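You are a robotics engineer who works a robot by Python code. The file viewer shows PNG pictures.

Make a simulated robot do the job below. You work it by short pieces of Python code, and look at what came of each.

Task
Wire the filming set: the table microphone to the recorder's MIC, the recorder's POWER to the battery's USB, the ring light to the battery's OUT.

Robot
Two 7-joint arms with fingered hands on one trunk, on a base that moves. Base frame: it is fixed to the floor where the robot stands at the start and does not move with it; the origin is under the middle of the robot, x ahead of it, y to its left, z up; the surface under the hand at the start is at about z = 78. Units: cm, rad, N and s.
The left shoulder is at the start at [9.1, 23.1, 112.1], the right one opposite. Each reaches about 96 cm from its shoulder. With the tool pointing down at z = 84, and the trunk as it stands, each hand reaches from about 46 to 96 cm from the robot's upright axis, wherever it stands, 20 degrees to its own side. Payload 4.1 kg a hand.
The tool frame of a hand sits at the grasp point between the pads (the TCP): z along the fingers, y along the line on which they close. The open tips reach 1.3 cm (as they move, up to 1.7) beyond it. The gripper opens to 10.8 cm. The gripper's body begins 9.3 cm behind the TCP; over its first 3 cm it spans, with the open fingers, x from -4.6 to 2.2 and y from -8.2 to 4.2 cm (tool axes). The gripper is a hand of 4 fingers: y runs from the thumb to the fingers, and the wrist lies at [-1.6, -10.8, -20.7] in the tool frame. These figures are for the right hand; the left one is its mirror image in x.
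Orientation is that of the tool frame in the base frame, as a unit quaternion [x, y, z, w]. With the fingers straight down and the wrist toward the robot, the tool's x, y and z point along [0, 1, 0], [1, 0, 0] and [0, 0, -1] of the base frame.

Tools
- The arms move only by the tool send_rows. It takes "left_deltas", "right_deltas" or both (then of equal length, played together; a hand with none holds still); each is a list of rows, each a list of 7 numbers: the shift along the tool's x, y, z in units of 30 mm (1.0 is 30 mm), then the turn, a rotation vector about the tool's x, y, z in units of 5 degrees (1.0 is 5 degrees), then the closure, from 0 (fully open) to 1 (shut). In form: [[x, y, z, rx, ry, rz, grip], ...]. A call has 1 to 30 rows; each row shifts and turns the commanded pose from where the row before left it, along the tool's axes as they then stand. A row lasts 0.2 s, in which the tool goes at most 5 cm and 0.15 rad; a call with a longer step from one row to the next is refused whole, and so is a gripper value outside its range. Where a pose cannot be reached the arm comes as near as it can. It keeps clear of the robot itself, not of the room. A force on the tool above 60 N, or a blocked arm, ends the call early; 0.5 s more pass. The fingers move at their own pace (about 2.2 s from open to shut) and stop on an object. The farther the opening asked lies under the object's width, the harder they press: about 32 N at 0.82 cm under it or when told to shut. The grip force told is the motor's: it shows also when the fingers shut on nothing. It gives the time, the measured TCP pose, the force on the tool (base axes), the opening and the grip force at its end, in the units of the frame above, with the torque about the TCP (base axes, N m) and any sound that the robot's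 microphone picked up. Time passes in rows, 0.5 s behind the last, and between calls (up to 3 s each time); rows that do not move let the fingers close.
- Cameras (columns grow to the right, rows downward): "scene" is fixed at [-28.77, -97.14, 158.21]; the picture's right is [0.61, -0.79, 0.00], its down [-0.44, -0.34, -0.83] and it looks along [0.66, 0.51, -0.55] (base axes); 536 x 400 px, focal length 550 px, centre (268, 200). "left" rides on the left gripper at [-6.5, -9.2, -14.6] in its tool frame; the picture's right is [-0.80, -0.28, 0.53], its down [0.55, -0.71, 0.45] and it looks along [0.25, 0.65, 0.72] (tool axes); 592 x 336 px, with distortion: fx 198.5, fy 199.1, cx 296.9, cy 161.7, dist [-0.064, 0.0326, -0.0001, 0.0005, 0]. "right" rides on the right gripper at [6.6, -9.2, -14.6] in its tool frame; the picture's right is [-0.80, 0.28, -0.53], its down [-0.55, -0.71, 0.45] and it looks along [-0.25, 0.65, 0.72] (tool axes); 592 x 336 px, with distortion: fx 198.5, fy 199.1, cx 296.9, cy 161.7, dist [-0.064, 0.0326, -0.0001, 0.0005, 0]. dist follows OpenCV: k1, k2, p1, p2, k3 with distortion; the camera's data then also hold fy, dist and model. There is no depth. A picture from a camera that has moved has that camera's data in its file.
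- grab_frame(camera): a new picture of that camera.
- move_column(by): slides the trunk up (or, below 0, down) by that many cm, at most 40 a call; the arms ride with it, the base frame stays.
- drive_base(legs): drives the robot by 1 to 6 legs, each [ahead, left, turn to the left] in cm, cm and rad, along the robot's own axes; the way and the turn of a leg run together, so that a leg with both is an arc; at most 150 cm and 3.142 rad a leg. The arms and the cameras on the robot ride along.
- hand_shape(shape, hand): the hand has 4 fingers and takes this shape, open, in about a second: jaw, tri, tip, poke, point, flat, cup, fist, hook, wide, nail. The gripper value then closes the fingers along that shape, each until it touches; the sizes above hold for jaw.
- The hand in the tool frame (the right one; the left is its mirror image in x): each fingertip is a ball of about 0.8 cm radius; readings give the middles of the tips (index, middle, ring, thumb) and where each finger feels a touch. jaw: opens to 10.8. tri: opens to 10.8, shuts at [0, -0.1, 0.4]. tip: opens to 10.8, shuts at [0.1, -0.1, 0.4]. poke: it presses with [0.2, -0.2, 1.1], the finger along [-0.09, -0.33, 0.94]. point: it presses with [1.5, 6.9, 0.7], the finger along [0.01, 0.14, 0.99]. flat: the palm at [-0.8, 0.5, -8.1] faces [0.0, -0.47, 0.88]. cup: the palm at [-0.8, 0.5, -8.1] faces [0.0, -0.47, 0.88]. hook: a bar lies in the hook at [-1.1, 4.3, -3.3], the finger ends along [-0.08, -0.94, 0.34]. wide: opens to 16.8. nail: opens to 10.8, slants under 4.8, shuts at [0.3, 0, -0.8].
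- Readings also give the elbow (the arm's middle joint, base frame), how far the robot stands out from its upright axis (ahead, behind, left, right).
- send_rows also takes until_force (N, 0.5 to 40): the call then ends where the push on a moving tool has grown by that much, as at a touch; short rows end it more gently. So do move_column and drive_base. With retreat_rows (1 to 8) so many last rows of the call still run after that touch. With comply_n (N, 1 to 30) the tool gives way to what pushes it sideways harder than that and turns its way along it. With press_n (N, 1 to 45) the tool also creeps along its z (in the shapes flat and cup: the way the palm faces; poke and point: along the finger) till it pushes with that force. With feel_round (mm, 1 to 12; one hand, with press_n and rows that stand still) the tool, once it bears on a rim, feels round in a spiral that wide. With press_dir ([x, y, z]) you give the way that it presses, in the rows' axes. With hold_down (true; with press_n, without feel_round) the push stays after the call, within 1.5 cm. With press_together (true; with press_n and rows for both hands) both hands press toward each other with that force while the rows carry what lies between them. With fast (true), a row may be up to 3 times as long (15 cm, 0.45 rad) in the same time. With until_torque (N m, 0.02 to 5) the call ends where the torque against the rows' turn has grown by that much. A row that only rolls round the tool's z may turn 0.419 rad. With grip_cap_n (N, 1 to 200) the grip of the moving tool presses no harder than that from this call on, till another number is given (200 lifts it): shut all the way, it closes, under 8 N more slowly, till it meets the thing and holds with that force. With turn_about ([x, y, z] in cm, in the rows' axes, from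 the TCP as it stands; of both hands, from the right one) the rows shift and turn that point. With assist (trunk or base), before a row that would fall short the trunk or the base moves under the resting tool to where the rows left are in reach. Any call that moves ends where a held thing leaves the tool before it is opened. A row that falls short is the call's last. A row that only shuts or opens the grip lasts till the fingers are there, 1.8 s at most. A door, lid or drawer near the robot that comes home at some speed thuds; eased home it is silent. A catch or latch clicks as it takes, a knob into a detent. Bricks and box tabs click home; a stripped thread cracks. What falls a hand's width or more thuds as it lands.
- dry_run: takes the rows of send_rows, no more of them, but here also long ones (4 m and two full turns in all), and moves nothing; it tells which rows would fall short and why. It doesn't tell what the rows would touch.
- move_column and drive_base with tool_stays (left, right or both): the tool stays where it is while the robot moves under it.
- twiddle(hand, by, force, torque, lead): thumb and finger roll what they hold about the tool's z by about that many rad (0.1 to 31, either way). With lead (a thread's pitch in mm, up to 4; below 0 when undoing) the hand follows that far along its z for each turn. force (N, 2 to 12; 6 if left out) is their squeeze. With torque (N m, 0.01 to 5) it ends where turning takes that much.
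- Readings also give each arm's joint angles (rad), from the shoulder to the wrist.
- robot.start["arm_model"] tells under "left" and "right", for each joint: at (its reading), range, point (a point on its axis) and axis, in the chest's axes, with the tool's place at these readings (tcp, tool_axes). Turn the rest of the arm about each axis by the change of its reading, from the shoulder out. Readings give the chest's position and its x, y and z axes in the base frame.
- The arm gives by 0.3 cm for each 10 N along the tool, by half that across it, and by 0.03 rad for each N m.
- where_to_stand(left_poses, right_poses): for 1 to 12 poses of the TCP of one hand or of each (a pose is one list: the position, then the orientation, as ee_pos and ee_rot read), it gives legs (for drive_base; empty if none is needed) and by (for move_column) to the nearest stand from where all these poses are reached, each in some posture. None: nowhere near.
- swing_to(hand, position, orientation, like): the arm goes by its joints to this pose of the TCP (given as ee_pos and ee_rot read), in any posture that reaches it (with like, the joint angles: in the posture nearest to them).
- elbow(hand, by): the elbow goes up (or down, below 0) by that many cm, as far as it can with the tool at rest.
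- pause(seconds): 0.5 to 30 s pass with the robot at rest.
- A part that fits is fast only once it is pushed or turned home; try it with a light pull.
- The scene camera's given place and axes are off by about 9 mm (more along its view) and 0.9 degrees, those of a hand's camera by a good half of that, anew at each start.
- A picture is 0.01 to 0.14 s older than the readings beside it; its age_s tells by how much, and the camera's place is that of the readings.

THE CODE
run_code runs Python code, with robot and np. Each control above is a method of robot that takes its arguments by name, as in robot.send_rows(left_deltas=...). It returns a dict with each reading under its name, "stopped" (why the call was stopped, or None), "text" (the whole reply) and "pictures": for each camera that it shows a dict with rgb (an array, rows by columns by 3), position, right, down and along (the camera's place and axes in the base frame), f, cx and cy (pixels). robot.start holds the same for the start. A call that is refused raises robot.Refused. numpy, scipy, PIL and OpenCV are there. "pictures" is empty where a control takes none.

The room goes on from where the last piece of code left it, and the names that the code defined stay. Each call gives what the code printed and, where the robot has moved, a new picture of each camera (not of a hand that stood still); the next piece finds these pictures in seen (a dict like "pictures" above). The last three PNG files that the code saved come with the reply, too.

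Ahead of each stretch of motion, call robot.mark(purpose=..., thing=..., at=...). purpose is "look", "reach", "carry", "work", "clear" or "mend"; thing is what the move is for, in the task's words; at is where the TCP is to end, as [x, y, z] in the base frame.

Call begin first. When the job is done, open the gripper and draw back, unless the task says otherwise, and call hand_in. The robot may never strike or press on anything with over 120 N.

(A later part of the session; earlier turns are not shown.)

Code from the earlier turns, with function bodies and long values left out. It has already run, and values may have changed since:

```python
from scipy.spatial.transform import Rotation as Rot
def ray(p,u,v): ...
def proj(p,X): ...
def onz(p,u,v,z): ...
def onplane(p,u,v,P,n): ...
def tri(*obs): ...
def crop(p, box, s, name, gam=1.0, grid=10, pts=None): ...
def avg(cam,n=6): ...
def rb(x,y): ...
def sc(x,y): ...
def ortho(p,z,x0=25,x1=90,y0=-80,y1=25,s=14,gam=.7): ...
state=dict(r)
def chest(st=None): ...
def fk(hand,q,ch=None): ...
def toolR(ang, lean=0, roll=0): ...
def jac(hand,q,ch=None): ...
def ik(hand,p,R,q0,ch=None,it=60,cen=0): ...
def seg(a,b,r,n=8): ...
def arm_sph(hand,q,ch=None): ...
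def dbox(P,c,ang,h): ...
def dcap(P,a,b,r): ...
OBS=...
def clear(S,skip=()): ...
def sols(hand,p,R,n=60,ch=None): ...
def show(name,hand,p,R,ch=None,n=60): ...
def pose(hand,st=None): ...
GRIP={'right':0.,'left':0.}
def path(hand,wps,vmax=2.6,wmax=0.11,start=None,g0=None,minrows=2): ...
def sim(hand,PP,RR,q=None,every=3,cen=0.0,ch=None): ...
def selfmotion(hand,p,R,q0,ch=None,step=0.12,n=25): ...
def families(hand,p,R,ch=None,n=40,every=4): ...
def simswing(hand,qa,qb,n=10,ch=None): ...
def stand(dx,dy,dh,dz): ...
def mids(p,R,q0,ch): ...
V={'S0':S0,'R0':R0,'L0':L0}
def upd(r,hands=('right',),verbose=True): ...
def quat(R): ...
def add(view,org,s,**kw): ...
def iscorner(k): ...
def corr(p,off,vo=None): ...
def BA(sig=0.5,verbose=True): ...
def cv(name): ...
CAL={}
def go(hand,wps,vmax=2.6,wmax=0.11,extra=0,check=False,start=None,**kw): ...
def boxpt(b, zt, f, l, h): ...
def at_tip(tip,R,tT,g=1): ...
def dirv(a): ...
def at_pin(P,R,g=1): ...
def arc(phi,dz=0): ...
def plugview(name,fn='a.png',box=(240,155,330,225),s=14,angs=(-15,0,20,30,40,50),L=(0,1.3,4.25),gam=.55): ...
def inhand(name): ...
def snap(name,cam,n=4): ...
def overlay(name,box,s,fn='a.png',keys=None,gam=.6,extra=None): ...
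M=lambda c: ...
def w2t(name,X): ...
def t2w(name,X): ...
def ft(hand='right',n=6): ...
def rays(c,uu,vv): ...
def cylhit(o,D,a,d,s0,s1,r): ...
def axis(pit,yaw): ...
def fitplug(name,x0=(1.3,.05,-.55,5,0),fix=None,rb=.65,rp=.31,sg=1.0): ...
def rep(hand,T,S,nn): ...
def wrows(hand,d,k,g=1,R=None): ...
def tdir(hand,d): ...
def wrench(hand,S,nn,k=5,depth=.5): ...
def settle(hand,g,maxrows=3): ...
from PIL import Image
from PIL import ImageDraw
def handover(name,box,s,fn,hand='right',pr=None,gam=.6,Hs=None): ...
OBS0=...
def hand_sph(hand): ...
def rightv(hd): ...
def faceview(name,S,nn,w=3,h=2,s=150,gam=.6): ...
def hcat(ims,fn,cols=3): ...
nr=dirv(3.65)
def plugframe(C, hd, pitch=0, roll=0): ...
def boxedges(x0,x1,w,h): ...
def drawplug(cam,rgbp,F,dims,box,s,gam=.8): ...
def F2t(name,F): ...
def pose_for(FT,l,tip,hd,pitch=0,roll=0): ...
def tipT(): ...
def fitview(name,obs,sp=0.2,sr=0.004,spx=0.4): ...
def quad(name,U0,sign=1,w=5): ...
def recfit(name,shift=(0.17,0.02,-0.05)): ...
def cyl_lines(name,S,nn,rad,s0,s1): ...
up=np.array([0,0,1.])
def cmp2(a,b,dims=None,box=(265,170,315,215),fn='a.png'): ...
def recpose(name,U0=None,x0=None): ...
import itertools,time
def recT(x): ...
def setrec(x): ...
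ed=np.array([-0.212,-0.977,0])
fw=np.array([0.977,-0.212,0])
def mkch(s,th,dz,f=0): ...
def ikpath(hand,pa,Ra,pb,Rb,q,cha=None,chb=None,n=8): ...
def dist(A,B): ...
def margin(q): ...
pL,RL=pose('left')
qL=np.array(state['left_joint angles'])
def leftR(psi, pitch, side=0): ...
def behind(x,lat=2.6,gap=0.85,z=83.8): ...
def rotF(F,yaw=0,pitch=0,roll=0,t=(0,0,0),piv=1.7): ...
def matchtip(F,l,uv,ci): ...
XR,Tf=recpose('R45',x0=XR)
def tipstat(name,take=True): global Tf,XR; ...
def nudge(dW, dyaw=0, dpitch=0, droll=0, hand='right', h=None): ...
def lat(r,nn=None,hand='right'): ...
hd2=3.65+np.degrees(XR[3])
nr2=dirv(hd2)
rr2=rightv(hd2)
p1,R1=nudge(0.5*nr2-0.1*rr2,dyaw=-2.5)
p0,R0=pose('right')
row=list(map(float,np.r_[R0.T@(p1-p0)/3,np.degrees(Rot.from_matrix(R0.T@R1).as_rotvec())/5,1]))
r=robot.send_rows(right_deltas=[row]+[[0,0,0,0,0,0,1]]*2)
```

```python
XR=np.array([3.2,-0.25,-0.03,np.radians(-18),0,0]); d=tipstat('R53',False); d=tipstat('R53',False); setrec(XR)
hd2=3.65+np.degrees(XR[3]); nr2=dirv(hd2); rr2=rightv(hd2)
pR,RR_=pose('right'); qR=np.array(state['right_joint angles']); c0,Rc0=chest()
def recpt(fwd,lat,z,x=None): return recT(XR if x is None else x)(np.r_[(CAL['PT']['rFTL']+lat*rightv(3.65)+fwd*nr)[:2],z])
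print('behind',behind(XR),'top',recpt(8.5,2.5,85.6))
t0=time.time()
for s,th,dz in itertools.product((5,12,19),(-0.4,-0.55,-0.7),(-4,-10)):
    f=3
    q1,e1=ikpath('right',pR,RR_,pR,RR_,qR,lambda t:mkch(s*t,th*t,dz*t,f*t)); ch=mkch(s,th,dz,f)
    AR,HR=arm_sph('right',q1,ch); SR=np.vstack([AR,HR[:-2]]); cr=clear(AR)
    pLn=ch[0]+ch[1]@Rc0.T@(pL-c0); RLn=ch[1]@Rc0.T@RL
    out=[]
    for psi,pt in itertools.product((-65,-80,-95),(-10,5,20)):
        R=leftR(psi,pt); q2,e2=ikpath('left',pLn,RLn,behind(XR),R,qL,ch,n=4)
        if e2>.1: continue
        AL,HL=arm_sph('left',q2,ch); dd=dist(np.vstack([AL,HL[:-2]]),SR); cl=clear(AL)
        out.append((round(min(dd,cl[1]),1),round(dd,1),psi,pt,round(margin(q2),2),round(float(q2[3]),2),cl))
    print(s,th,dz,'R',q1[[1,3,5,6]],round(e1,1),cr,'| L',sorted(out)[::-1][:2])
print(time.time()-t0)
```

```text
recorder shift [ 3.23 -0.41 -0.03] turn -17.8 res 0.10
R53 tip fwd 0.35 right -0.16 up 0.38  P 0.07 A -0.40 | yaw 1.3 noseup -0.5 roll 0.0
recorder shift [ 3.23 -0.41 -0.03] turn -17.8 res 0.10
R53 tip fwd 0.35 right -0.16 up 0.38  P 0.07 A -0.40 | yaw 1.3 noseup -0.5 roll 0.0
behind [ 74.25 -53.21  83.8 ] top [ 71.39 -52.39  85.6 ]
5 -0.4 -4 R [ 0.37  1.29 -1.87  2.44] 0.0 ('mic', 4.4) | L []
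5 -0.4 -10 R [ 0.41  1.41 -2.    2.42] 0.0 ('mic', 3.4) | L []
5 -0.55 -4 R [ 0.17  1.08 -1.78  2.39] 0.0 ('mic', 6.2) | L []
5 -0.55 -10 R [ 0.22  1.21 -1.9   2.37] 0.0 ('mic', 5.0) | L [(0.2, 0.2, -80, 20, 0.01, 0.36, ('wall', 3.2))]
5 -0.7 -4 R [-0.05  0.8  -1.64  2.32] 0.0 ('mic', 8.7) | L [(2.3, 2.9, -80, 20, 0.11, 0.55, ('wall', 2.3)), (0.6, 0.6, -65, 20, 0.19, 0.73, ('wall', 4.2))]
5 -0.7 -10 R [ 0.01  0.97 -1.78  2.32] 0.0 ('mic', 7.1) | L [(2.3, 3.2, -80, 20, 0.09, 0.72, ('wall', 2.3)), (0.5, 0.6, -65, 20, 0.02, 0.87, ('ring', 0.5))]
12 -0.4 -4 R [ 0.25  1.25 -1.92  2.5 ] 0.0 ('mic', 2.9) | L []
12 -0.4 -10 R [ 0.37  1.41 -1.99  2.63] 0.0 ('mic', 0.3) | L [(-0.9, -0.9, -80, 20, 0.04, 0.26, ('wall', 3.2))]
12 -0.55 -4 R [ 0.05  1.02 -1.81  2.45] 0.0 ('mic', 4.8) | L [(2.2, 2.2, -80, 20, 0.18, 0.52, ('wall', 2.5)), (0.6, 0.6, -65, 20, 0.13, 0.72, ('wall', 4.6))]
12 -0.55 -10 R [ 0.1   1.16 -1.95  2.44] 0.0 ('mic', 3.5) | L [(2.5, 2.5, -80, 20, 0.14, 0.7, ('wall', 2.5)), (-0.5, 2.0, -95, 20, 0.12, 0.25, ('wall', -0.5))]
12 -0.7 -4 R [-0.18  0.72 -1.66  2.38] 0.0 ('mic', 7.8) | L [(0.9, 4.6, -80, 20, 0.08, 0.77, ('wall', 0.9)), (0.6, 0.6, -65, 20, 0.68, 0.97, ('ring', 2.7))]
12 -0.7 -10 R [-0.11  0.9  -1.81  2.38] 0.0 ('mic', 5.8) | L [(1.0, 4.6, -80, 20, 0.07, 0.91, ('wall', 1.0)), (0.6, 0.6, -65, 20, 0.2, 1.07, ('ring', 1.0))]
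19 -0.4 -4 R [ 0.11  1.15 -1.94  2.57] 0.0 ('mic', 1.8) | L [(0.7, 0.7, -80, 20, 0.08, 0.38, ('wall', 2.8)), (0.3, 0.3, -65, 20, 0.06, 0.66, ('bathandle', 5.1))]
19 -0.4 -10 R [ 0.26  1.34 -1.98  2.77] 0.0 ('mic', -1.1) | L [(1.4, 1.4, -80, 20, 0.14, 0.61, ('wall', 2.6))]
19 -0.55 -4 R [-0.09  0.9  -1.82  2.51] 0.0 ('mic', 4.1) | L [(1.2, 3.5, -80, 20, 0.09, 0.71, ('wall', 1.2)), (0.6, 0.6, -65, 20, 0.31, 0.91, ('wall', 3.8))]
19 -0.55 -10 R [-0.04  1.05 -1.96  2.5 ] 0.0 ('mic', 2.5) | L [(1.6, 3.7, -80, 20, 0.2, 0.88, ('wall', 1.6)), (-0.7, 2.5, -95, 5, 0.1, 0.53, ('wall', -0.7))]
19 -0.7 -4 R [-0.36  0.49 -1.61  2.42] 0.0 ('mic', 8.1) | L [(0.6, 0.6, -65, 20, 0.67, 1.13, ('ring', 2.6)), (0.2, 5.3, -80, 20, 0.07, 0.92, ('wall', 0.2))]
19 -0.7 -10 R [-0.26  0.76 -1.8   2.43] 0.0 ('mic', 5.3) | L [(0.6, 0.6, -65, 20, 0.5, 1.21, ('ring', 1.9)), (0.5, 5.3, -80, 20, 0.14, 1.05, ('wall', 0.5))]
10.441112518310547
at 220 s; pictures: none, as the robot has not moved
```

```python
pokeL=np.array([-0.2,-0.2,1.1])
t0=time.time(); allr=[]
for s,th,dz in itertools.product((6,13,20),(-0.45,-0.6,-0.75),(0,-6)):
    f=3
    q1,e1=ikpath('right',pR,RR_,pR,RR_,qR,lambda t:mkch(s*t,th*t,dz*t,f*t)); ch=mkch(s,th,dz,f)
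    if e1>.1: print(s,th,dz,'right fails',e1); continue
    AR,HR=arm_sph('right',q1,ch); SR=np.vstack([AR,HR[:-2]]); cr=clear(AR)
    pLn=ch[0]+ch[1]@Rc0.T@(pL-c0); RLn=ch[1]@Rc0.T@RL
    out=[]
    for psi,pt,sd,la in itertools.product((-50,-70,-90),(-10,5,20),(-12,0,12),(2.5,)):
        R=leftR(psi,pt,sd); P=recpt(8.2,la,85.55)-R@pokeL; q2,e2=ikpath('left',pLn,RLn,P,R,qL,ch,n=3)
        if e2>.1 or margin(q2)<0.08: continue
        AL,HL=arm_sph('left',q2,ch); dd=dist(np.vstack([AL,HL[:-2]]),SR); cl=clear(np.vstack([AL,HL[:-2]]),('rec','table'))
        out.append((round(min(dd,cl[1]),1),round(dd,1),psi,pt,sd,round(margin(q2),2),round(float(q2[3]),2),cl))
    print(s,th,dz,'R',q1[[1,3,5,6]],cr,'| L',sorted(out)[::-1][:2])
print(time.time()-t0)
```

```text
6 -0.45 0 R [ 0.25  1.12 -1.76  2.44] ('mic', 5.8) | L [(-0.5, -0.5, -90, 20, 12, 0.12, 0.29, ('wall', 4.4)), (-6.5, -6.5, -50, 20, 12, 0.29, 0.65, ('wall', 5.2))]
6 -0.45 -6 R [ 0.3   1.27 -1.9   2.42] ('mic', 4.3) | L [(0.2, 0.2, -90, 20, 12, 0.08, 0.55, ('wall', 4.4)), (-1.9, -1.9, -50, 5, 12, 0.24, 0.39, ('wall', 3.6))]
6 -0.6 0 R [ 0.04  0.87 -1.64  2.38] ('mic', 8.1) | L [(2.4, 3.3, -90, 20, 0, 0.2, 0.37, ('wall', 2.4)), (1.1, 1.1, -90, 20, 12, 0.11, 0.66, ('wall', 4.4))]
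6 -0.6 -6 R [ 0.11  1.05 -1.79  2.37] ('mic', 6.2) | L [(2.4, 3.9, -90, 20, 0, 0.14, 0.6, ('wall', 2.4)), (1.1, 1.1, -90, 20, 12, 0.09, 0.82, ('wall', 4.4))]
6 -0.75 0 R [-0.28  0.37 -1.39  2.27] ('rec', 9.8) | L [(1.4, 4.2, -70, 20, -12, 0.2, 0.79, ('wall', 1.4)), (1.4, 2.5, -50, -10, 12, 0.18, 0.49, ('wall', 1.4))]
6 -0.75 -6 R [-0.13  0.74 -1.64  2.31] ('mic', 9.0) | L [(1.9, 5.5, -90, 20, 0, 0.16, 0.86, ('wall', 1.9)), (1.4, 2.5, -50, -10, 12, 0.23, 0.63, ('wall', 1.4))]
13 -0.45 0 R [ 0.13  1.06 -1.8   2.5 ] ('mic', 4.4) | L [(2.2, 2.2, -90, 20, 0, 0.16, 0.23, ('wall', 2.4)), (1.1, 1.1, -90, 20, 12, 0.1, 0.63, ('wall', 4.4))]
13 -0.45 -6 R [ 0.18  1.21 -1.94  2.49] ('mic', 2.8) | L [(2.4, 3.3, -90, 20, 0, 0.13, 0.54, ('wall', 2.4)), (1.1, 1.1, -90, 20, 12, 0.12, 0.8, ('wall', 4.4))]
13 -0.6 0 R [-0.09  0.78 -1.66  2.44] ('mic', 7.1) | L [(1.4, 4.2, -70, 20, -12, 0.14, 0.76, ('wall', 1.4)), (1.4, 2.2, -50, -10, 12, 0.13, 0.55, ('wall', 1.4))]
13 -0.6 -6 R [-0.02  0.98 -1.82  2.44] ('mic', 4.9) | L [(2.1, 5.1, -90, 20, 0, 0.18, 0.83, ('wall', 2.1)), (1.4, 2.1, -50, -10, 12, 0.18, 0.68, ('wall', 1.4))]
13 -0.75 0 right fails 0.18676776100003914
13 -0.75 -6 R [-0.27  0.64 -1.65  2.36] ('mic', 8.3) | L [(1.4, 4.2, -70, 20, -12, 0.22, 1.09, ('wall', 1.4)), (1.4, 3.6, -50, -10, 12, 0.35, 0.94, ('wall', 1.4))]
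20 -0.45 0 R [-0.01  0.94 -1.8   2.56] ('mic', 3.7) | L [(1.4, 3.9, -70, 20, -12, 0.09, 0.67, ('wall', 1.4)), (1.1, 1.1, -90, 20, 12, 0.18, 0.83, ('wall', 4.4))]
20 -0.45 -6 R [ 0.04  1.1  -1.95  2.55] ('mic', 1.8) | L [(2.3, 4.4, -90, 20, 0, 0.18, 0.75, ('wall', 2.3)), (1.4, 4.1, -70, 20, -12, 0.11, 0.84, ('wall', 1.4))]
20 -0.6 0 R [-0.26  0.58 -1.62  2.48] ('mic', 7.2) | L [(1.4, 4.2, -70, 20, -12, 0.19, 0.9, ('wall', 1.4)), (1.4, 3.3, -50, -10, 12, 0.25, 0.85, ('wall', 1.4))]
20 -0.6 -6 R [-0.17  0.84 -1.81  2.49] ('mic', 4.3) | L [(1.4, 4.2, -70, 20, -12, 0.17, 1.04, ('wall', 1.4)), (1.4, 2.9, -50, -10, 12, 0.26, 0.95, ('wall', 1.4))]
20 -0.75 0 right fails 3.5140663074597875
20 -0.75 -6 R [-0.4   0.49 -1.51  2.51] ('mic', 8.5) | L [(1.4, 4.2, -70, 20, -12, 0.23, 1.2, ('wall', 1.4)), (1.4, 4.1, -50, -10, 12, 0.39, 1.15, ('wall', 1.4))]
18.438711166381836
at 220 s; pictures: none, as the robot has not moved
```

```python
c=cv('S43'); print('table back corner',onz(c,466,254,78.05),'ledge end foot',onz(c,452,259.5,78.05))
OBS['wall']=lambda P:OBS0['wall'](P)+2.5
t0=time.time()
for s,th,dz in itertools.product((6,12,18),(-0.55,-0.65,-0.75),(-4,-9)):
    f=4
    q1,e1=ikpath('right',pR,RR_,pR,RR_,qR,lambda t:mkch(s*t,th*t,dz*t,f*t)); ch=mkch(s,th,dz,f)
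    if e1>.1: print(s,th,dz,'right fails',e1); continue
    AR,HR=arm_sph('right',q1,ch); SR=np.vstack([AR,HR[:-2]]); cr=clear(AR)
    pLn=ch[0]+ch[1]@Rc0.T@(pL-c0); RLn=ch[1]@Rc0.T@RL
    out=[]
    for psi,pt,sd,la in itertools.product((-72,-85,-98),(10,20,30),(-8,2),(2.2,5)):
        R=leftR(psi,pt,sd); P=recpt(8.3,la,85.55)-R@pokeL; q2,e2=ikpath('left',pLn,RLn,P,R,qL,ch,n=3)
        if e2>.1 or margin(q2)<0.1: continue
        AL,HL=arm_sph('left',q2,ch); dd=dist(np.vstack([AL,HL[:-2]]),SR); cl=clear(np.vstack([AL,HL[:-2]]),('rec','table'))
        out.append((round(min(dd,cl[1]),1),round(dd,1),psi,pt,sd,la,round(margin(q2),2),round(float(q2[3]),2),cl))
    print(s,th,dz,'R',q1[[1,3,5]],cr,'| L',sorted(out)[::-1][:2])
print(time.time()-t0)
```

```text
table back corner [ 76.66 -74.22  78.05] ledge end foot [ 72.8  -72.41  78.05]
6 -0.55 -4 R [ 0.18  1.14 -1.81] ('mic', 5.5) | L [(3.8, 3.8, -98, 20, 2, 2.2, 0.17, 0.32, ('ring', 3.8)), (3.3, 4.0, -85, 20, -8, 2.2, 0.13, 0.36, ('ring', 3.3))]
6 -0.55 -9 R [ 0.21  1.24 -1.92] ('mic', 4.4) | L [(3.8, 4.4, -98, 20, 2, 2.2, 0.15, 0.52, ('ring', 3.8)), (3.5, 3.5, -98, 30, 2, 5, 0.11, 0.39, ('bathandle', 3.5))]
6 -0.65 -4 R [ 0.04  0.98 -1.73] ('mic', 6.9) | L [(4.3, 4.3, -98, 10, 2, 2.2, 0.13, 0.59, ('wall', 4.7)), (3.7, 5.6, -98, 20, 2, 2.2, 0.19, 0.62, ('wall', 3.7))]
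6 -0.65 -9 R [ 0.08  1.1  -1.85] ('mic', 5.7) | L [(4.3, 4.3, -98, 10, 2, 2.2, 0.16, 0.71, ('wall', 4.8)), (3.9, 3.9, -98, 20, 2, 5, 0.15, 0.64, ('wall', 4.3))]
6 -0.75 -4 R [-0.12  0.77 -1.63] ('mic', 8.8) | L [(4.5, 5.6, -98, 10, 2, 2.2, 0.13, 0.77, ('wall', 4.5)), (3.6, 3.6, -85, 20, 2, 2.2, 0.14, 0.95, ('ring', 4.1))]
6 -0.75 -9 R [-0.06  0.92 -1.76] ('mic', 7.3) | L [(3.6, 5.3, -85, 20, -8, 5, 0.18, 0.84, ('wall', 3.6)), (3.6, 5.2, -98, 20, 2, 5, 0.16, 0.82, ('wall', 3.6))]
12 -0.55 -4 R [ 0.07  1.09 -1.85] ('mic', 4.3) | L [(3.6, 3.6, -98, 20, 2, 5, 0.17, 0.52, ('wall', 4.0)), (3.5, 3.5, -72, 20, -8, 2.2, 0.13, 0.85, ('wall', 4.3))]
12 -0.55 -9 R [ 0.11  1.2  -1.96] ('mic', 3.2) | L [(4.4, 4.4, -98, 10, 2, 2.2, 0.17, 0.74, ('wall', 4.8)), (3.7, 3.8, -85, 20, -8, 5, 0.13, 0.68, ('wall', 3.7))]
12 -0.65 -4 R [-0.07  0.92 -1.76] ('mic', 5.9) | L [(4.6, 4.9, -98, 10, 2, 5, 0.13, 0.71, ('wall', 4.6)), (3.6, 3.6, -85, 20, 2, 2.2, 0.17, 0.98, ('ring', 4.4))]
12 -0.65 -9 R [-0.02  1.04 -1.88] ('mic', 4.5) | L [(4.7, 5.3, -98, 10, 2, 2.2, 0.16, 0.92, ('wall', 4.7)), (4.6, 4.6, -98, 10, 2, 5, 0.12, 0.82, ('wall', 4.8))]
12 -0.75 -4 R [-0.23  0.69 -1.65] ('mic', 8.1) | L [(4.0, 6.0, -98, 10, 2, 5, 0.14, 0.88, ('wall', 4.0)), (3.4, 3.6, -85, 20, 2, 2.2, 0.21, 1.1, ('ring', 3.4))]
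12 -0.75 -9 R [-0.17  0.86 -1.78] ('mic', 6.3) | L [(3.6, 3.6, -85, 20, 2, 2.2, 0.15, 1.18, ('ring', 3.6)), (2.9, 6.1, -85, 20, -8, 5, 0.2, 1.0, ('wall', 2.9))]
18 -0.55 -4 R [-0.05  1.   -1.86] ('mic', 3.5) | L [(3.6, 3.6, -85, 20, 2, 2.2, 0.16, 0.97, ('ring', 5.0)), (3.5, 3.5, -72, 20, -8, 2.2, 0.18, 0.99, ('ring', 4.2))]
18 -0.55 -9 R [-0.01  1.11 -1.97] ('mic', 2.3) | L [(4.5, 4.5, -98, 10, 2, 5, 0.14, 0.85, ('wall', 4.8)), (4.4, 5.3, -98, 10, 2, 2.2, 0.16, 0.91, ('wall', 4.4))]
18 -0.65 -4 R [-0.19  0.8  -1.76] ('mic', 5.3) | L [(3.8, 6.0, -98, 10, 2, 5, 0.17, 0.9, ('wall', 3.8)), (3.6, 3.6, -85, 20, 2, 2.2, 0.19, 1.09, ('ring', 4.1))]
18 -0.65 -9 R [-0.14  0.95 -1.88] ('mic', 3.8) | L [(4.3, 5.9, -98, 10, 2, 2.2, 0.11, 1.07, ('wall', 4.3)), (3.6, 3.6, -85, 20, 2, 2.2, 0.12, 1.17, ('ring', 4.4))]
18 -0.75 -4 R [-0.39  0.51 -1.6 ] ('mic', 8.3) | L [(3.9, 6.3, -98, 10, 2, 5, 0.14, 1.06, ('wall', 3.9)), (3.2, 6.6, -98, 10, 2, 2.2, 0.2, 1.09, ('wall', 3.2))]
18 -0.75 -9 R [-0.3   0.74 -1.77] ('mic', 5.9) | L [(4.0, 6.3, -98, 10, 2, 5, 0.19, 1.13, ('wall', 4.0)), (3.6, 3.6, -85, 20, 2, 2.2, 0.13, 1.27, ('ring', 3.6))]
23.485833644866943
at 220 s; pictures: none, as the robot has not moved
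```

```python
def simL(wps,start,q,ch,SR,every=2,vmax=3):
    rows,PP,RR=path('left',wps,vmax,0.11,start=start)
    for i in range(1,len(PP)):
        q,e=ik('left',PP[i],RR[i],q,ch)
        if i%every==0 or i==len(PP)-1:
            A,H=arm_sph('left',q,ch); S_=np.vstack([A,H[:-2]]); print(i,PP[i].round(1),q,round(e,2),clear(A),clear(H[:-2],('table',)),'arms %.1f'%dist(S_,SR))
    return q
pRb=pR-1.6*nr2
for s,th,dz in((10,-0.68,0),(10,-0.68,-5)):
    f=4
    q1,e1=ikpath('right',pRb,RR_,pRb,RR_,qR,lambda t:mkch(s*t,th*t,dz*t,f*t)); ch=mkch(s,th,dz,f)
    q1,e1=ik('right',pR+0.4*nr2,RR_,q1,ch); AR,HR=arm_sph('right',q1,ch); SR=np.vstack([AR,HR[:-2]]); print('right',q1,e1,clear(AR))
    pLn=ch[0]+ch[1]@Rc0.T@(pL-c0); RLn=ch[1]@Rc0.T@RL; print(pLn)
    RLp=leftR(-95,12,1); PLp=recpt(8.3,2.5,85.55)-RLp@pokeL
    wl=[(np.array([62,-53,116.]),leftR(-62,12,0),1),(np.array([70.5,-52,103.]),leftR(-85,14,0),1),(PLp+[0,0,1.5],RLp,1)]
    simL(wl,(pLn,RLn),qL,ch,SR)
```

```text
right [ 1.08 -0.14 -1.2   0.7   0.45 -1.59  2.39] 0.010879291301270784 ('mic', 8.4)
[ 46.35 -58.47 124.35]
2 [ 48.3 -57.6 123.8] [ 1.88  0.58 -1.31  1.37 -1.83  1.41 -1.95] 0.0 ('wall', 26.4) ('mic', 23.9) arms 17.5
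4 [ 53.  -55.8 122. ] [ 1.79  0.7  -1.31  1.46 -1.88  1.28 -2.07] 0.0 ('wall', 24.4) ('wall', 21.8) arms 19.4
6 [ 57.2 -54.2 119.7] [ 1.7   0.8  -1.3   1.51 -1.92  1.12 -2.2 ] 0.0 ('wall', 21.9) ('wall', 18.2) arms 16.8
8 [ 60.9 -53.2 116.9] [ 1.61  0.87 -1.3   1.51 -1.93  0.96 -2.36] 0.0 ('wall', 18.0) ('wall', 15.0) arms 13.3
10 [ 64.4 -52.7 113.7] [ 1.51  0.9  -1.29  1.44 -1.84  0.79 -2.63] 0.0 ('wall', 13.3) ('wall', 11.8) arms 10.7
12 [ 67.7 -52.3 109.5] [ 1.46  0.95 -1.37  1.36 -1.75  0.6  -2.81] 4.71 ('wall', 9.0) ('wall', 7.3) arms 9.7
14 [ 70.1 -52.  105. ] [ 1.5   0.98 -1.57  1.33 -1.78  0.37 -2.81] 9.4 ('wall', 7.3) ('wall', 4.6) arms 9.4
16 [ 70.8 -52.  100.3] [ 1.86  0.58 -2.42  1.1  -2.46 -0.38 -1.56] 0.0 ('wall', 6.9) ('wall', 5.3) arms 7.6
18 [ 71.2 -52.1  95.5] [ 1.75  0.54 -2.39  0.99 -2.5  -0.44 -1.61] 0.0 ('wall', 5.6) ('wall', 4.9) arms 6.2
20 [ 71.4 -52.2  90.3] [ 1.63  0.47 -2.37  0.84 -2.55 -0.51 -1.63] 0.0 ('wall', 4.7) ('rec', 4.6) arms 5.8
22 [ 71.4 -52.3  88.2] [ 1.58  0.44 -2.36  0.76 -2.57 -0.55 -1.64] 0.01 ('wall', 4.4) ('rec', 2.5) arms 5.8
right [ 1.1  -0.07 -1.15  0.88  0.45 -1.73  2.39] 0.003122977699596162 ('mic', 6.4)
[ 46.35 -58.47 119.35]
2 [ 48.6 -57.6 119.3] [ 1.88  0.58 -1.3   1.37 -1.83  1.41 -1.97] 0.0 ('ring', 25.5) ('mic', 19.4) arms 16.5
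4 [ 53.8 -55.5 118.6] [ 1.8   0.72 -1.29  1.45 -1.86  1.27 -2.12] 0.0 ('ring', 23.0) ('mic', 19.8) arms 18.2
6 [ 58.4 -53.9 117.4] [ 1.71  0.83 -1.27  1.48 -1.87  1.11 -2.29] 0.0 ('ring', 20.6) ('wall', 17.2) arms 14.6
8 [ 62.3 -53.  115.9] [ 1.62  0.9  -1.25  1.47 -1.84  0.95 -2.5 ] 0.0 ('wall', 16.4) ('wall', 13.9) arms 12.3
10 [ 65.9 -52.5 112.7] [ 1.51  0.91 -1.22  1.37 -1.7   0.82 -2.83] 0.0 ('wall', 11.1) ('wall', 10.3) arms 10.3
12 [ 68.9 -52.1 107.9] [ 1.64  0.98 -1.67  1.32 -1.39  0.46 -3.  ] 5.33 ('wall', 7.3) ('wall', 5.9) arms 8.8
14 [ 70.5 -52.  102.9] [ 1.56  1.07 -1.67  1.3  -1.5   0.36 -3.  ] 12.37 ('wall', 4.7) ('wall', 1.4) arms 10.9
16 [ 71.  -52.   98.1] [ 1.59  1.02 -1.81  1.27 -1.52  0.23 -3.  ] 12.91 ('wall', 4.5) ('wall', 0.8) arms 10.0
18 [ 71.3 -52.1  93. ] [ 1.62  0.95 -1.97  1.22 -1.53  0.09 -3.  ] 13.85 ('ring', 2.2) ('wall', 0.1) arms 8.1
20 [ 71.4 -52.3  88.7] [ 1.7   0.5  -2.39  0.89 -2.56 -0.53 -1.6 ] 0.0 ('wall', 4.7) ('rec', 3.0) arms 5.8
21 [ 71.4 -52.3  88.2] [ 1.68  0.49 -2.38  0.87 -2.57 -0.53 -1.6 ] 0.01 ('wall', 4.6) ('rec', 2.5) arms 5.8
at 220 s; pictures: none, as the robot has not moved
```

```python
s,th,dz,f=10,-0.68,0,4; ch=mkch(s,th,dz,f)
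q1,e1=ikpath('right',pRb,RR_,pRb,RR_,qR,lambda t:mkch(s*t,th*t,dz*t,f*t))
for t in (0.25,.5,.75,1):
    qq,_=ikpath('right',pRb,RR_,pRb,RR_,qR,lambda u:mkch(s*t*u,th*t*u,0,f*t*u),n=4); cht=mkch(s*t,th*t,0,f*t)
    A,H=arm_sph('right',qq,cht); AL,HL=arm_sph('left',qL,cht); print(t,qq,clear(A),clear(AL),clear(HL),round(dist(np.vstack([A,H]),np.vstack([AL,HL])),1))
AR,HR=arm_sph('right',q1,ch); SR=np.vstack([AR,HR[:-2]])
qf,e=ik('left',PLp,RLp,[1.58,0.44,-2.36,0.76,-2.57,-0.55,-1.64],ch)
for zz,dx in((12,-1.0),(18,-2)):
    Ph=PLp+[dx,0,zz]; qh,e=ikpath('left',PLp,RLp,Ph,RLp,qf,ch); print('hover',Ph,qh,e)
    for t in np.linspace(0,1,9):
        qq=qL*(1-t)+qh*t; tp=fk('left',qq,ch)[0]; A,H=arm_sph('left',qq,ch); print(round(t,2),tp.round(1),clear(A),clear(H[:-2]),'arms %.1f'%dist(np.vstack([A,H[:-2]]),SR))
Vm=np.array([[np.sin(th)/th,-(1-np.cos(th))/th],[(1-np.cos(th))/th,np.sin(th)/th]]); leg=np.linalg.solve(Vm,(s*ed+f*fw)[:2]); print(leg)
print(robot.where_to_stand(left_poses=[list(map(float,np.r_[PLp,quat(RLp)]))],right_poses=[list(map(float,np.r_[pR,quat(RR_)]))])['text'])
```

```text
0.25 [ 0.64  0.64 -0.85  1.46  0.41 -1.84  2.49] ('mic', 5.1) ('wall', 26.5) ('ring', 18.2) 21.1
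0.5 [ 0.79  0.41 -0.98  1.31  0.38 -1.83  2.47] ('mic', 5.5) ('wall', 26.7) ('wall', 20.9) 16.4
0.75 [ 0.91  0.18 -1.09  1.12  0.38 -1.77  2.45] ('mic', 6.4) ('wall', 28.5) ('wall', 23.7) 19.1
1 [ 1.02 -0.08 -1.19  0.88  0.41 -1.68  2.43] ('mic', 7.8) ('wall', 27.4) ('mic', 24.6) 18.0
hover [ 70.38 -52.32  98.67] [ 1.81  0.53 -2.43  1.   -2.54 -0.52 -1.57] 0.0001228858910270379
0.0 [ 46.2 -58.2 124.6] ('wall', 27.4) ('mic', 24.6) arms 18.0
0.12 [ 51.1 -62.2 121.3] ('wall', 26.9) ('mic', 22.0) arms 21.0
0.25 [ 55.8 -65.  118.3] ('wall', 24.8) ('wall', 18.3) arms 22.1
0.38 [ 60.  -66.5 115.5] ('wall', 21.3) ('wall', 14.3) arms 21.2
0.5 [ 63.4 -66.7 112.5] ('wall', 17.9) ('wall', 11.1) arms 17.1
0.62 [ 65.9 -65.6 109.3] ('wall', 14.6) ('wall', 8.7) arms 12.9
0.75 [ 67.8 -62.9 105.7] ('wall', 11.4) ('wall', 7.1) arms 10.3
0.88 [ 69.2 -58.5 102. ] ('wall', 8.4) ('wall', 6.1) arms 9.5
1.0 [ 70.4 -52.3  98.7] ('wall', 5.7) ('wall', 5.6) arms 9.5
hover [ 69.38 -52.32 104.67] [ 1.94  0.56 -2.47  1.09 -2.53 -0.53 -1.52] 0.00024660150387270977
0.0 [ 46.2 -58.2 124.6] ('wall', 27.4) ('mic', 24.6) arms 18.0
0.12 [ 50.7 -62.2 122. ] ('wall', 27.1) ('mic', 22.6) arms 21.1
0.25 [ 55.1 -65.  119.8] ('wall', 25.9) ('wall', 19.1) arms 22.4
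0.38 [ 58.9 -66.6 117.8] ('wall', 22.7) ('wall', 15.5) arms 22.0
0.5 [ 62.  -66.9 115.6] ('wall', 19.4) ('wall', 12.6) arms 19.3
0.62 [ 64.4 -65.7 113.2] ('wall', 16.1) ('wall', 10.3) arms 15.9
0.75 [ 66.3 -63.  110.3] ('wall', 12.9) ('wall', 8.6) arms 13.7
0.88 [ 67.9 -58.6 107.3] ('wall', 9.9) ('wall', 7.4) arms 12.6
1.0 [ 69.4 -52.3 104.7] ('wall', 7.0) ('wall', 6.6) arms 10.5
[ 5.33 -9.6 ]
legs: [[30.0, -22.5, 0.0]]
by: 0.0
at 220 s; pictures: scene
```

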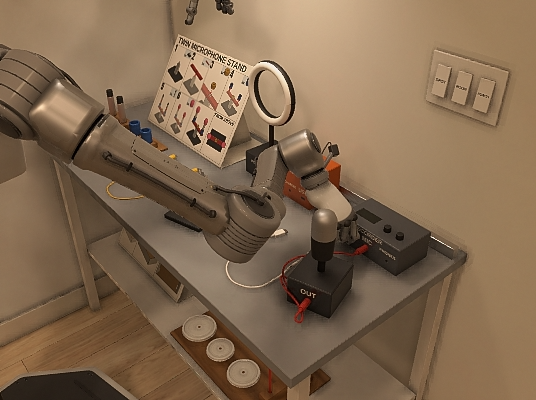

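```python
robot.mark(purpose='mend',thing="USB-C plug drawn back while the left hand comes to steady the recorder",at=list(map(float,pR-2*nr2)))
r=robot.send_rows(right_deltas=wrows('right',-2*nr2-0.05*rr2,5),until_force=12); upd(r)
d=tipstat('R54'); snap('S54','scene',6); snap('L54','left',4); cmp2('R45','R54')
```

```text
t 221.7 stopped: None
right pos [ 59.24 -49.5   80.81] head -19.7 x [ 0.93 -0.33  0.18] z [ 0.19 -0.   -0.98] F [-0.5, -0.9, -0.2] T [-0.01, -0.01, 0.04] w 0.83 ff 10.9
   q [ 0.45  0.85 -0.69  1.59  0.45 -1.82  2.52] ('mic', 5.3) ('rec', 2.8) elbow [24.7, -49.79, 104.57] tips [0.35, 1.09, -0.84] [0.1, -1.28, -0.95]
   | right_touch: [[0.29, 0.59, -0.74], -, -, [0.1, -0.78, -0.81]]
   | right joints allow a turn about the tool's z of: [0.698, -6.283]
recorder shift [ 3.19 -0.31 -0.08] turn -17.8 res 0.12
R54 tip fwd -1.42 right -0.19 up 0.39  P 0.05 A -0.43 | yaw 1.2 noseup -0.5 roll -0.0
at 222 s; pictures: scene, right, a.png
```

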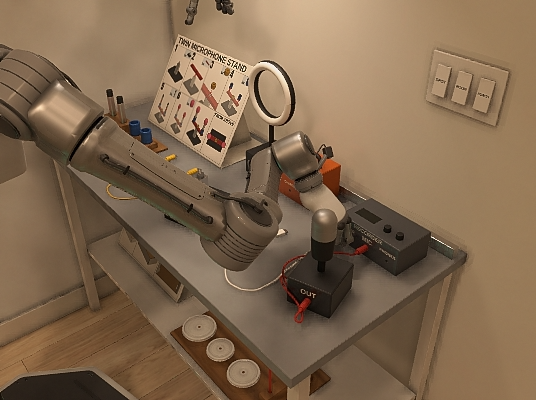

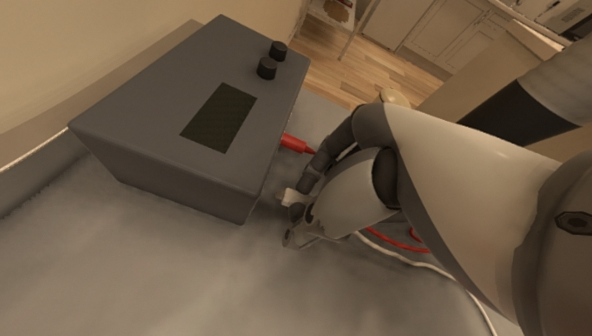

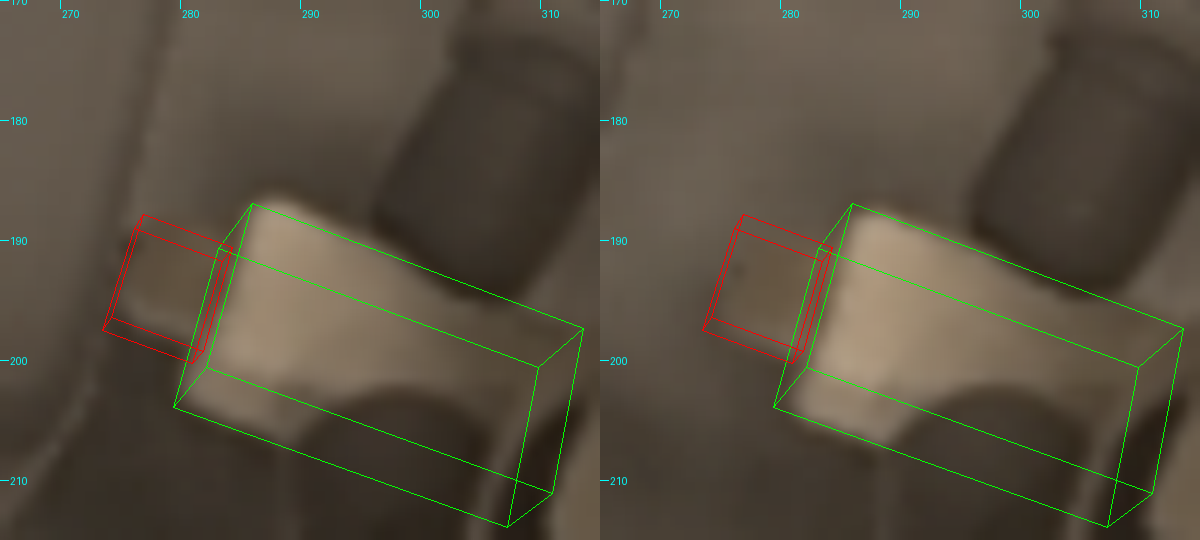

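```python
robot.mark(purpose='reach',thing="recorder, to steady it with the left hand",at=list(map(float,PLp)))
r=robot.drive_base(legs=[[float(leg[0]),float(leg[1]),-0.68]],tool_stays='right'); upd(r,('right','left'))
print(r['robot x, y, heading'],r['chest position'])
snap('R55','right',5); snap('S55','scene',6); snap('L55','left',4)
d=tipstat('R55',False)
```

```text
t 227.9 stopped: None
right pos [ 59.23 -49.62  80.8 ] head -19.9 x [ 0.92 -0.33  0.19] z [ 0.2  -0.01 -0.98] F [-0.5, 0.8, 0.4] T [-0.01, 0.0, 0.0] w 0.84 ff 11.0
   q [ 1.01 -0.07 -1.17  0.9   0.38 -1.7   2.43] ('mic', 8.2) ('rec', 2.7) elbow [23.67, -45.26, 106.48] tips [0.35, 1.09, -0.84] [0.1, -1.28, -0.95]
left pos [ 46.13 -58.3  124.28] head 51.1 x [0.63 0.78 0.  ] z [-0.  0. -1.] F [0.7, 0.4, -0.1] T [0.0, -0.02, 0.02] w 10.76 ff 0.1
   q [ 1.91  0.53 -1.31  1.35 -1.81  1.47 -1.9 ] ('wall', 27.4) ('mic', 24.5) elbow [51.87, -19.78, 144.03] tips [-0.84, 6.12, 0.37] [0.71, -6.13, 0.27]
   | right_touch: [[0.28, 0.64, -0.73], -, -, [0.21, -0.87, -0.86]]
[1.56, -10.82, -0.681] [2.27, -10.99, 127.0]
recorder shift [ 3.12 -0.22 -0.17] turn -17.8 res 0.15
R55 tip fwd -1.41 right -0.10 up 0.34  P 0.10 A -0.34 | yaw 1.1 noseup -0.1 roll -0.2
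at 228 s; pictures: scene, left
```

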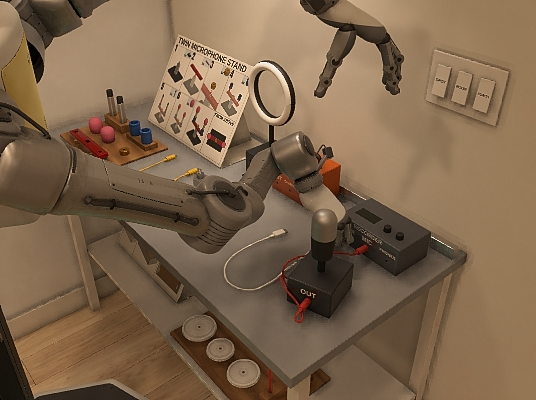

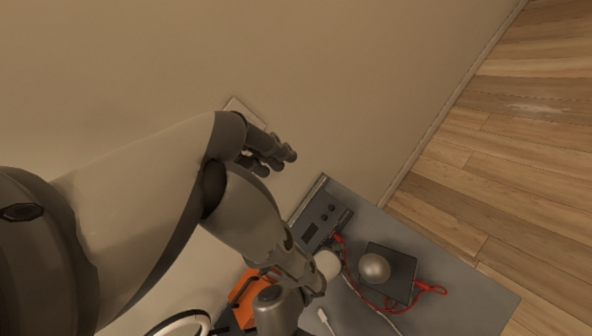

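```python
crop(V['L55'],(205,85,285,135),12,'a.png',.8)
def armover(name,fn,hands=('right','left'),s=2.4):
    c=cv(name); im=Image.fromarray(V[name]['rgb']).resize((int(536*s),int(400*s)),Image.LANCZOS); dr=ImageDraw.Draw(im)
    for h in hands:
        A,H=arm_sph(h,state[h+'_joint angles']); S_=np.vstack([A,H[-11:-2]]); uv=proj(c,S_[:,:3]); dd=(S_[:,:3]-c['position'])@c['along']
        for (u,v),d_,r_ in zip(uv,dd,S_[:,3]):
            if d_>1: q=r_/d_*c['f']*s; dr.ellipse([u*s-q,v*s-q,u*s+q,v*s+q],outline=(0,255,0))
    im.save(fn)
armover('S55','b.png')
ch=chest(); qL=np.array(state['left_joint angles'])
qf,e=ik('left',PLp,RLp,[1.58,0.44,-2.36,0.76,-2.57,-0.55,-1.64]); Ph=PLp+[-1,0,12]; qh,e=ikpath('left',PLp,RLp,Ph,RLp,qf); print(qf,qh,e,Ph)
```

```text
[ 1.54  0.42 -2.36  0.71 -2.58 -0.56 -1.63] [ 1.81  0.53 -2.43  0.99 -2.54 -0.52 -1.57] 0.00012684811394794693 [ 70.38 -52.32  98.67]
at 228 s; pictures: a.png, b.png
```

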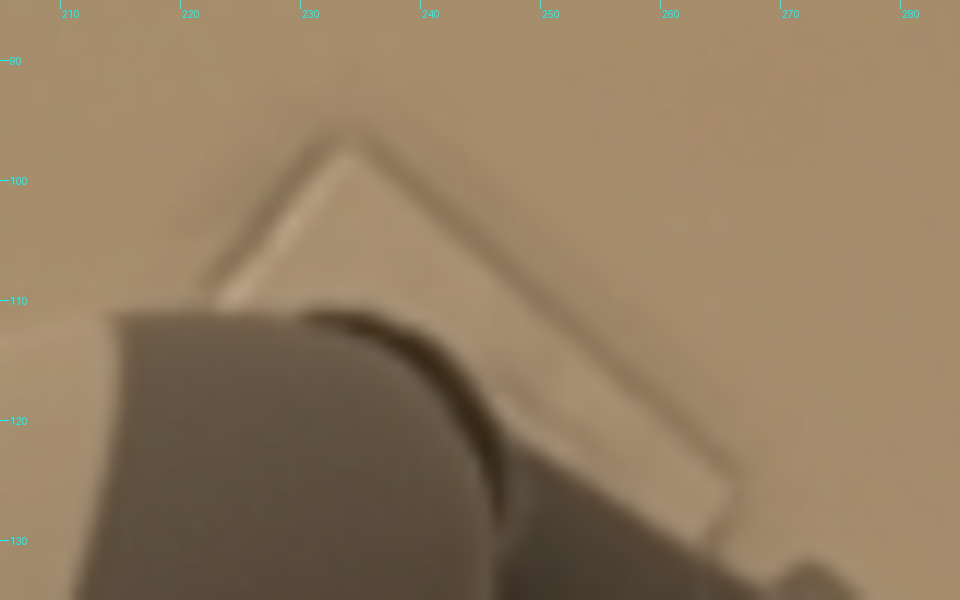

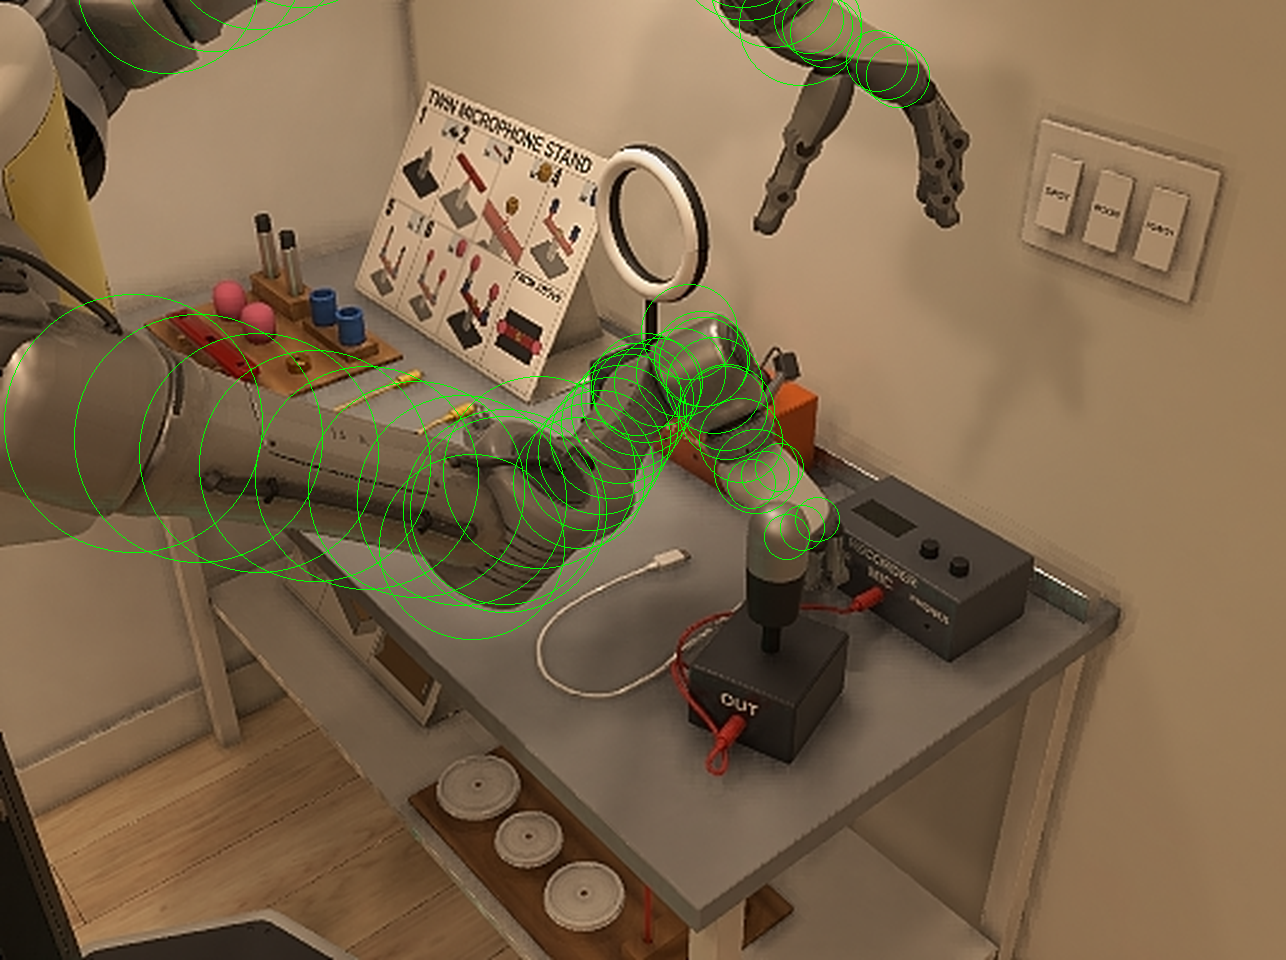

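```python
a,b=cv('S55'),cv('L55')
P1,e1=tri((a,434.6,48.3),(b,233.8,96.5)); P2,e2=tri((a,510,70.8),(b,266.5,124.5)); print(P1,e1,P2,e2)
swc=(P1+P2)/2-[0,0,6]; wl_=(P2-P1)/np.linalg.norm(P2-P1)
def dsw(P):
    d=P-swc; a_=np.abs(d@ed)-np.linalg.norm(P2-P1)/2; b_=np.abs(d[:,2])-6.5; c_=np.abs(d@fw)-1.5
    return np.linalg.norm(np.maximum(np.c_[a_,b_,c_],0),axis=1)
OBS['switch']=dsw
print('wall model at the plate',OBS['wall'](np.array([P1,P2])))
AR,HR=arm_sph('right',state['right_joint angles']); SR=np.vstack([AR,HR[:-2]])
for t in np.linspace(0,1,9):
    qq=qL*(1-t)+qh*t; tp=fk('left',qq)[0]; A,H=arm_sph('left',qq); S_=np.vstack([A,H[:-2]]); print(round(t,2),tp.round(1),clear(S_),'switch %.1f'%(dsw(S_[:,:3])-S_[:,3]).min(),'arms %.1f'%dist(S_,SR))
```

```text
[ 56.57 -66.02 129.89] [0.14, 0.14] [ 70.33 -72.71 119.75] [4.49, 4.49]
wall model at the plate [20.85  5.95]
0.0 [ 46.  -57.9 124.5] ('switch', 14.0) switch 14.0 arms 18.2
0.12 [ 50.9 -62.  121.1] ('switch', 8.5) switch 8.5 arms 21.2
0.25 [ 55.6 -64.8 118.2] ('switch', 3.8) switch 3.8 arms 22.4
0.38 [ 59.8 -66.4 115.4] ('switch', -0.5) switch -0.5 arms 21.2
0.5 [ 63.2 -66.6 112.4] ('switch', -2.0) switch -2.0 arms 17.0
0.62 [ 65.8 -65.5 109.2] ('switch', -2.0) switch -2.0 arms 12.9
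0.75 [ 67.7 -62.8 105.7] ('switch', -2.0) switch -2.0 arms 10.4
0.88 [ 69.2 -58.4 102. ] ('switch', 1.8) switch 1.8 arms 9.7
1.0 [ 70.4 -52.3  98.7] ('wall', 5.6) switch 7.9 arms 9.9
at 228 s; pictures: none, as the robot has not moved
```

```python
P2,e2=tri((a,510,70.8),(b,233.8,96.5)); P3,e3=tri((a,497,126.2),(b,266.5,124.5)); print(P2,e2,P3,e3)
o,d_=ray(a,434.6,48.3); P1=o+d_*((P2-o)@fw)/(d_@fw); print(P1)
swc=(P1+P2)/2-[0,0,(P2[2]-P3[2])/2]
def dsw(P):
    d=P-swc; a_=np.abs(d@ed)-np.linalg.norm(P2-P1)/2; b_=np.abs(d[:,2])-(P2[2]-P3[2])/2; c_=np.abs(d@fw)-1.5
    return np.linalg.norm(np.maximum(np.c_[a_,b_,c_],0),axis=1)
OBS['switch']=dsw
print('wall model at the plate',OBS['wall'](np.array([P1,P2])))
for t in np.linspace(0,1,9):
    qq=qL*(1-t)+qh*t; tp=fk('left',qq)[0]; A,H=arm_sph('left',qq); S_=np.vstack([A,H[:-2]]); print(round(t,2),tp.round(1),clear(S_),'switch %.1f'%(dsw(S_[:,:3])-S_[:,3]).min(),'arms %.1f'%dist(S_,SR))
```

```text
[ 77.   -73.59 121.63] [0.04, 0.04] [ 76.95 -73.84 110.37] [0.08, 0.08]
[ 80.57 -57.14 121.73]
wall model at the plate [-0.57 -0.74]
0.0 [ 46.  -57.9 124.5] ('mic', 24.5) switch 28.6 arms 18.2
0.12 [ 50.9 -62.  121.1] ('mic', 21.8) switch 22.9 arms 21.2
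0.25 [ 55.6 -64.8 118.2] ('switch', 18.0) switch 18.0 arms 22.4
0.38 [ 59.8 -66.4 115.4] ('switch', 13.8) switch 13.8 arms 21.2
0.5 [ 63.2 -66.6 112.4] ('switch', 10.4) switch 10.4 arms 17.0
0.62 [ 65.8 -65.5 109.2] ('switch', 8.0) switch 8.0 arms 12.9
0.75 [ 67.7 -62.8 105.7] ('switch', 6.3) switch 6.3 arms 10.4
0.88 [ 69.2 -58.4 102. ] ('switch', 5.2) switch 5.2 arms 9.7
1.0 [ 70.4 -52.3  98.7] ('wall', 5.6) switch 5.6 arms 9.9
at 228 s; pictures: none, as the robot has not moved
```

```python
Ph=PLp+[-4.5,0,17]; qh,e=ikpath('left',PLp,RLp,Ph,RLp,qf); print(qh,e)
for t in np.linspace(0.5,1,5):
    qq=qL*(1-t)+qh*t; tp=fk('left',qq)[0]; A,H=arm_sph('left',qq); S_=np.vstack([A,H[:-2]]); print(round(t,2),tp.round(1),clear(S_),'arms %.1f'%dist(S_,SR))
r=robot.hand_shape(shape='poke',hand='left'); upd(r,('left',)); GRIP['left']=0
r=robot.swing_to(hand='left',position=list(map(float,Ph)),orientation=list(map(float,quat(RLp))),like=list(map(float,qh))); upd(r,('left',))
snap('S56','scene',6); snap('L56','left',5); armover('S56','a.png')
```

```text
[ 1.96  0.56 -2.45  1.18 -2.5  -0.45 -1.56] 0.0002540580898376771
0.5 [ 60.2 -66.1 115. ] ('switch', 13.6) arms 19.2
0.62 [ 62.3 -65.  112.4] ('switch', 11.5) arms 15.6
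0.75 [ 64.1 -62.5 109.4] ('switch', 9.9) arms 12.8
0.88 [ 65.5 -58.2 106.4] ('switch', 8.8) arms 11.1
1.0 [ 66.9 -52.3 103.7] ('switch', 8.3) arms 8.7
t 229.5 stopped: None
left pos [ 46.1  -58.29 124.3 ] head 51.1 x [0.63 0.78 0.  ] z [-0.  0. -1.] F [-0.7, 0.2, 0.1] T [-0.02, -0.02, -0.01] w 0.0 ff 0.1
   q [ 1.91  0.53 -1.31  1.35 -1.81  1.47 -1.9 ] ('wall', 27.5) ('mic', 24.5) elbow [51.87, -19.78, 144.03] tips [-0.19, 0.62, 0.5] [-0.7, -0.15, -4.32]
   | right_touch: [[0.27, 0.65, -0.83], -, -, [0.23, -0.73, -0.83]]
t 232.2 stopped: None
left pos [ 67.1  -52.31 103.53] head -4.9 x [ 1.   -0.09  0.01] z [-0.01 -0.21 -0.98] F [0.6, -0.2, -0.2] T [-0.04, 0.01, -0.01] w 0.0 ff 0.1
   q [ 1.95  0.59 -2.42  1.19 -2.54 -0.43 -1.55] ('wall', 9.2) ('switch', 8.4) elbow [53.93, -16.83, 143.65] tips [-0.25, 0.07, 0.33] [-0.6, -0.29, -4.33]
   | right_touch: [[0.35, 0.63, -0.77], -, -, [0.11, -0.82, -0.9]]
at 232 s; pictures: scene, left, a.png
```

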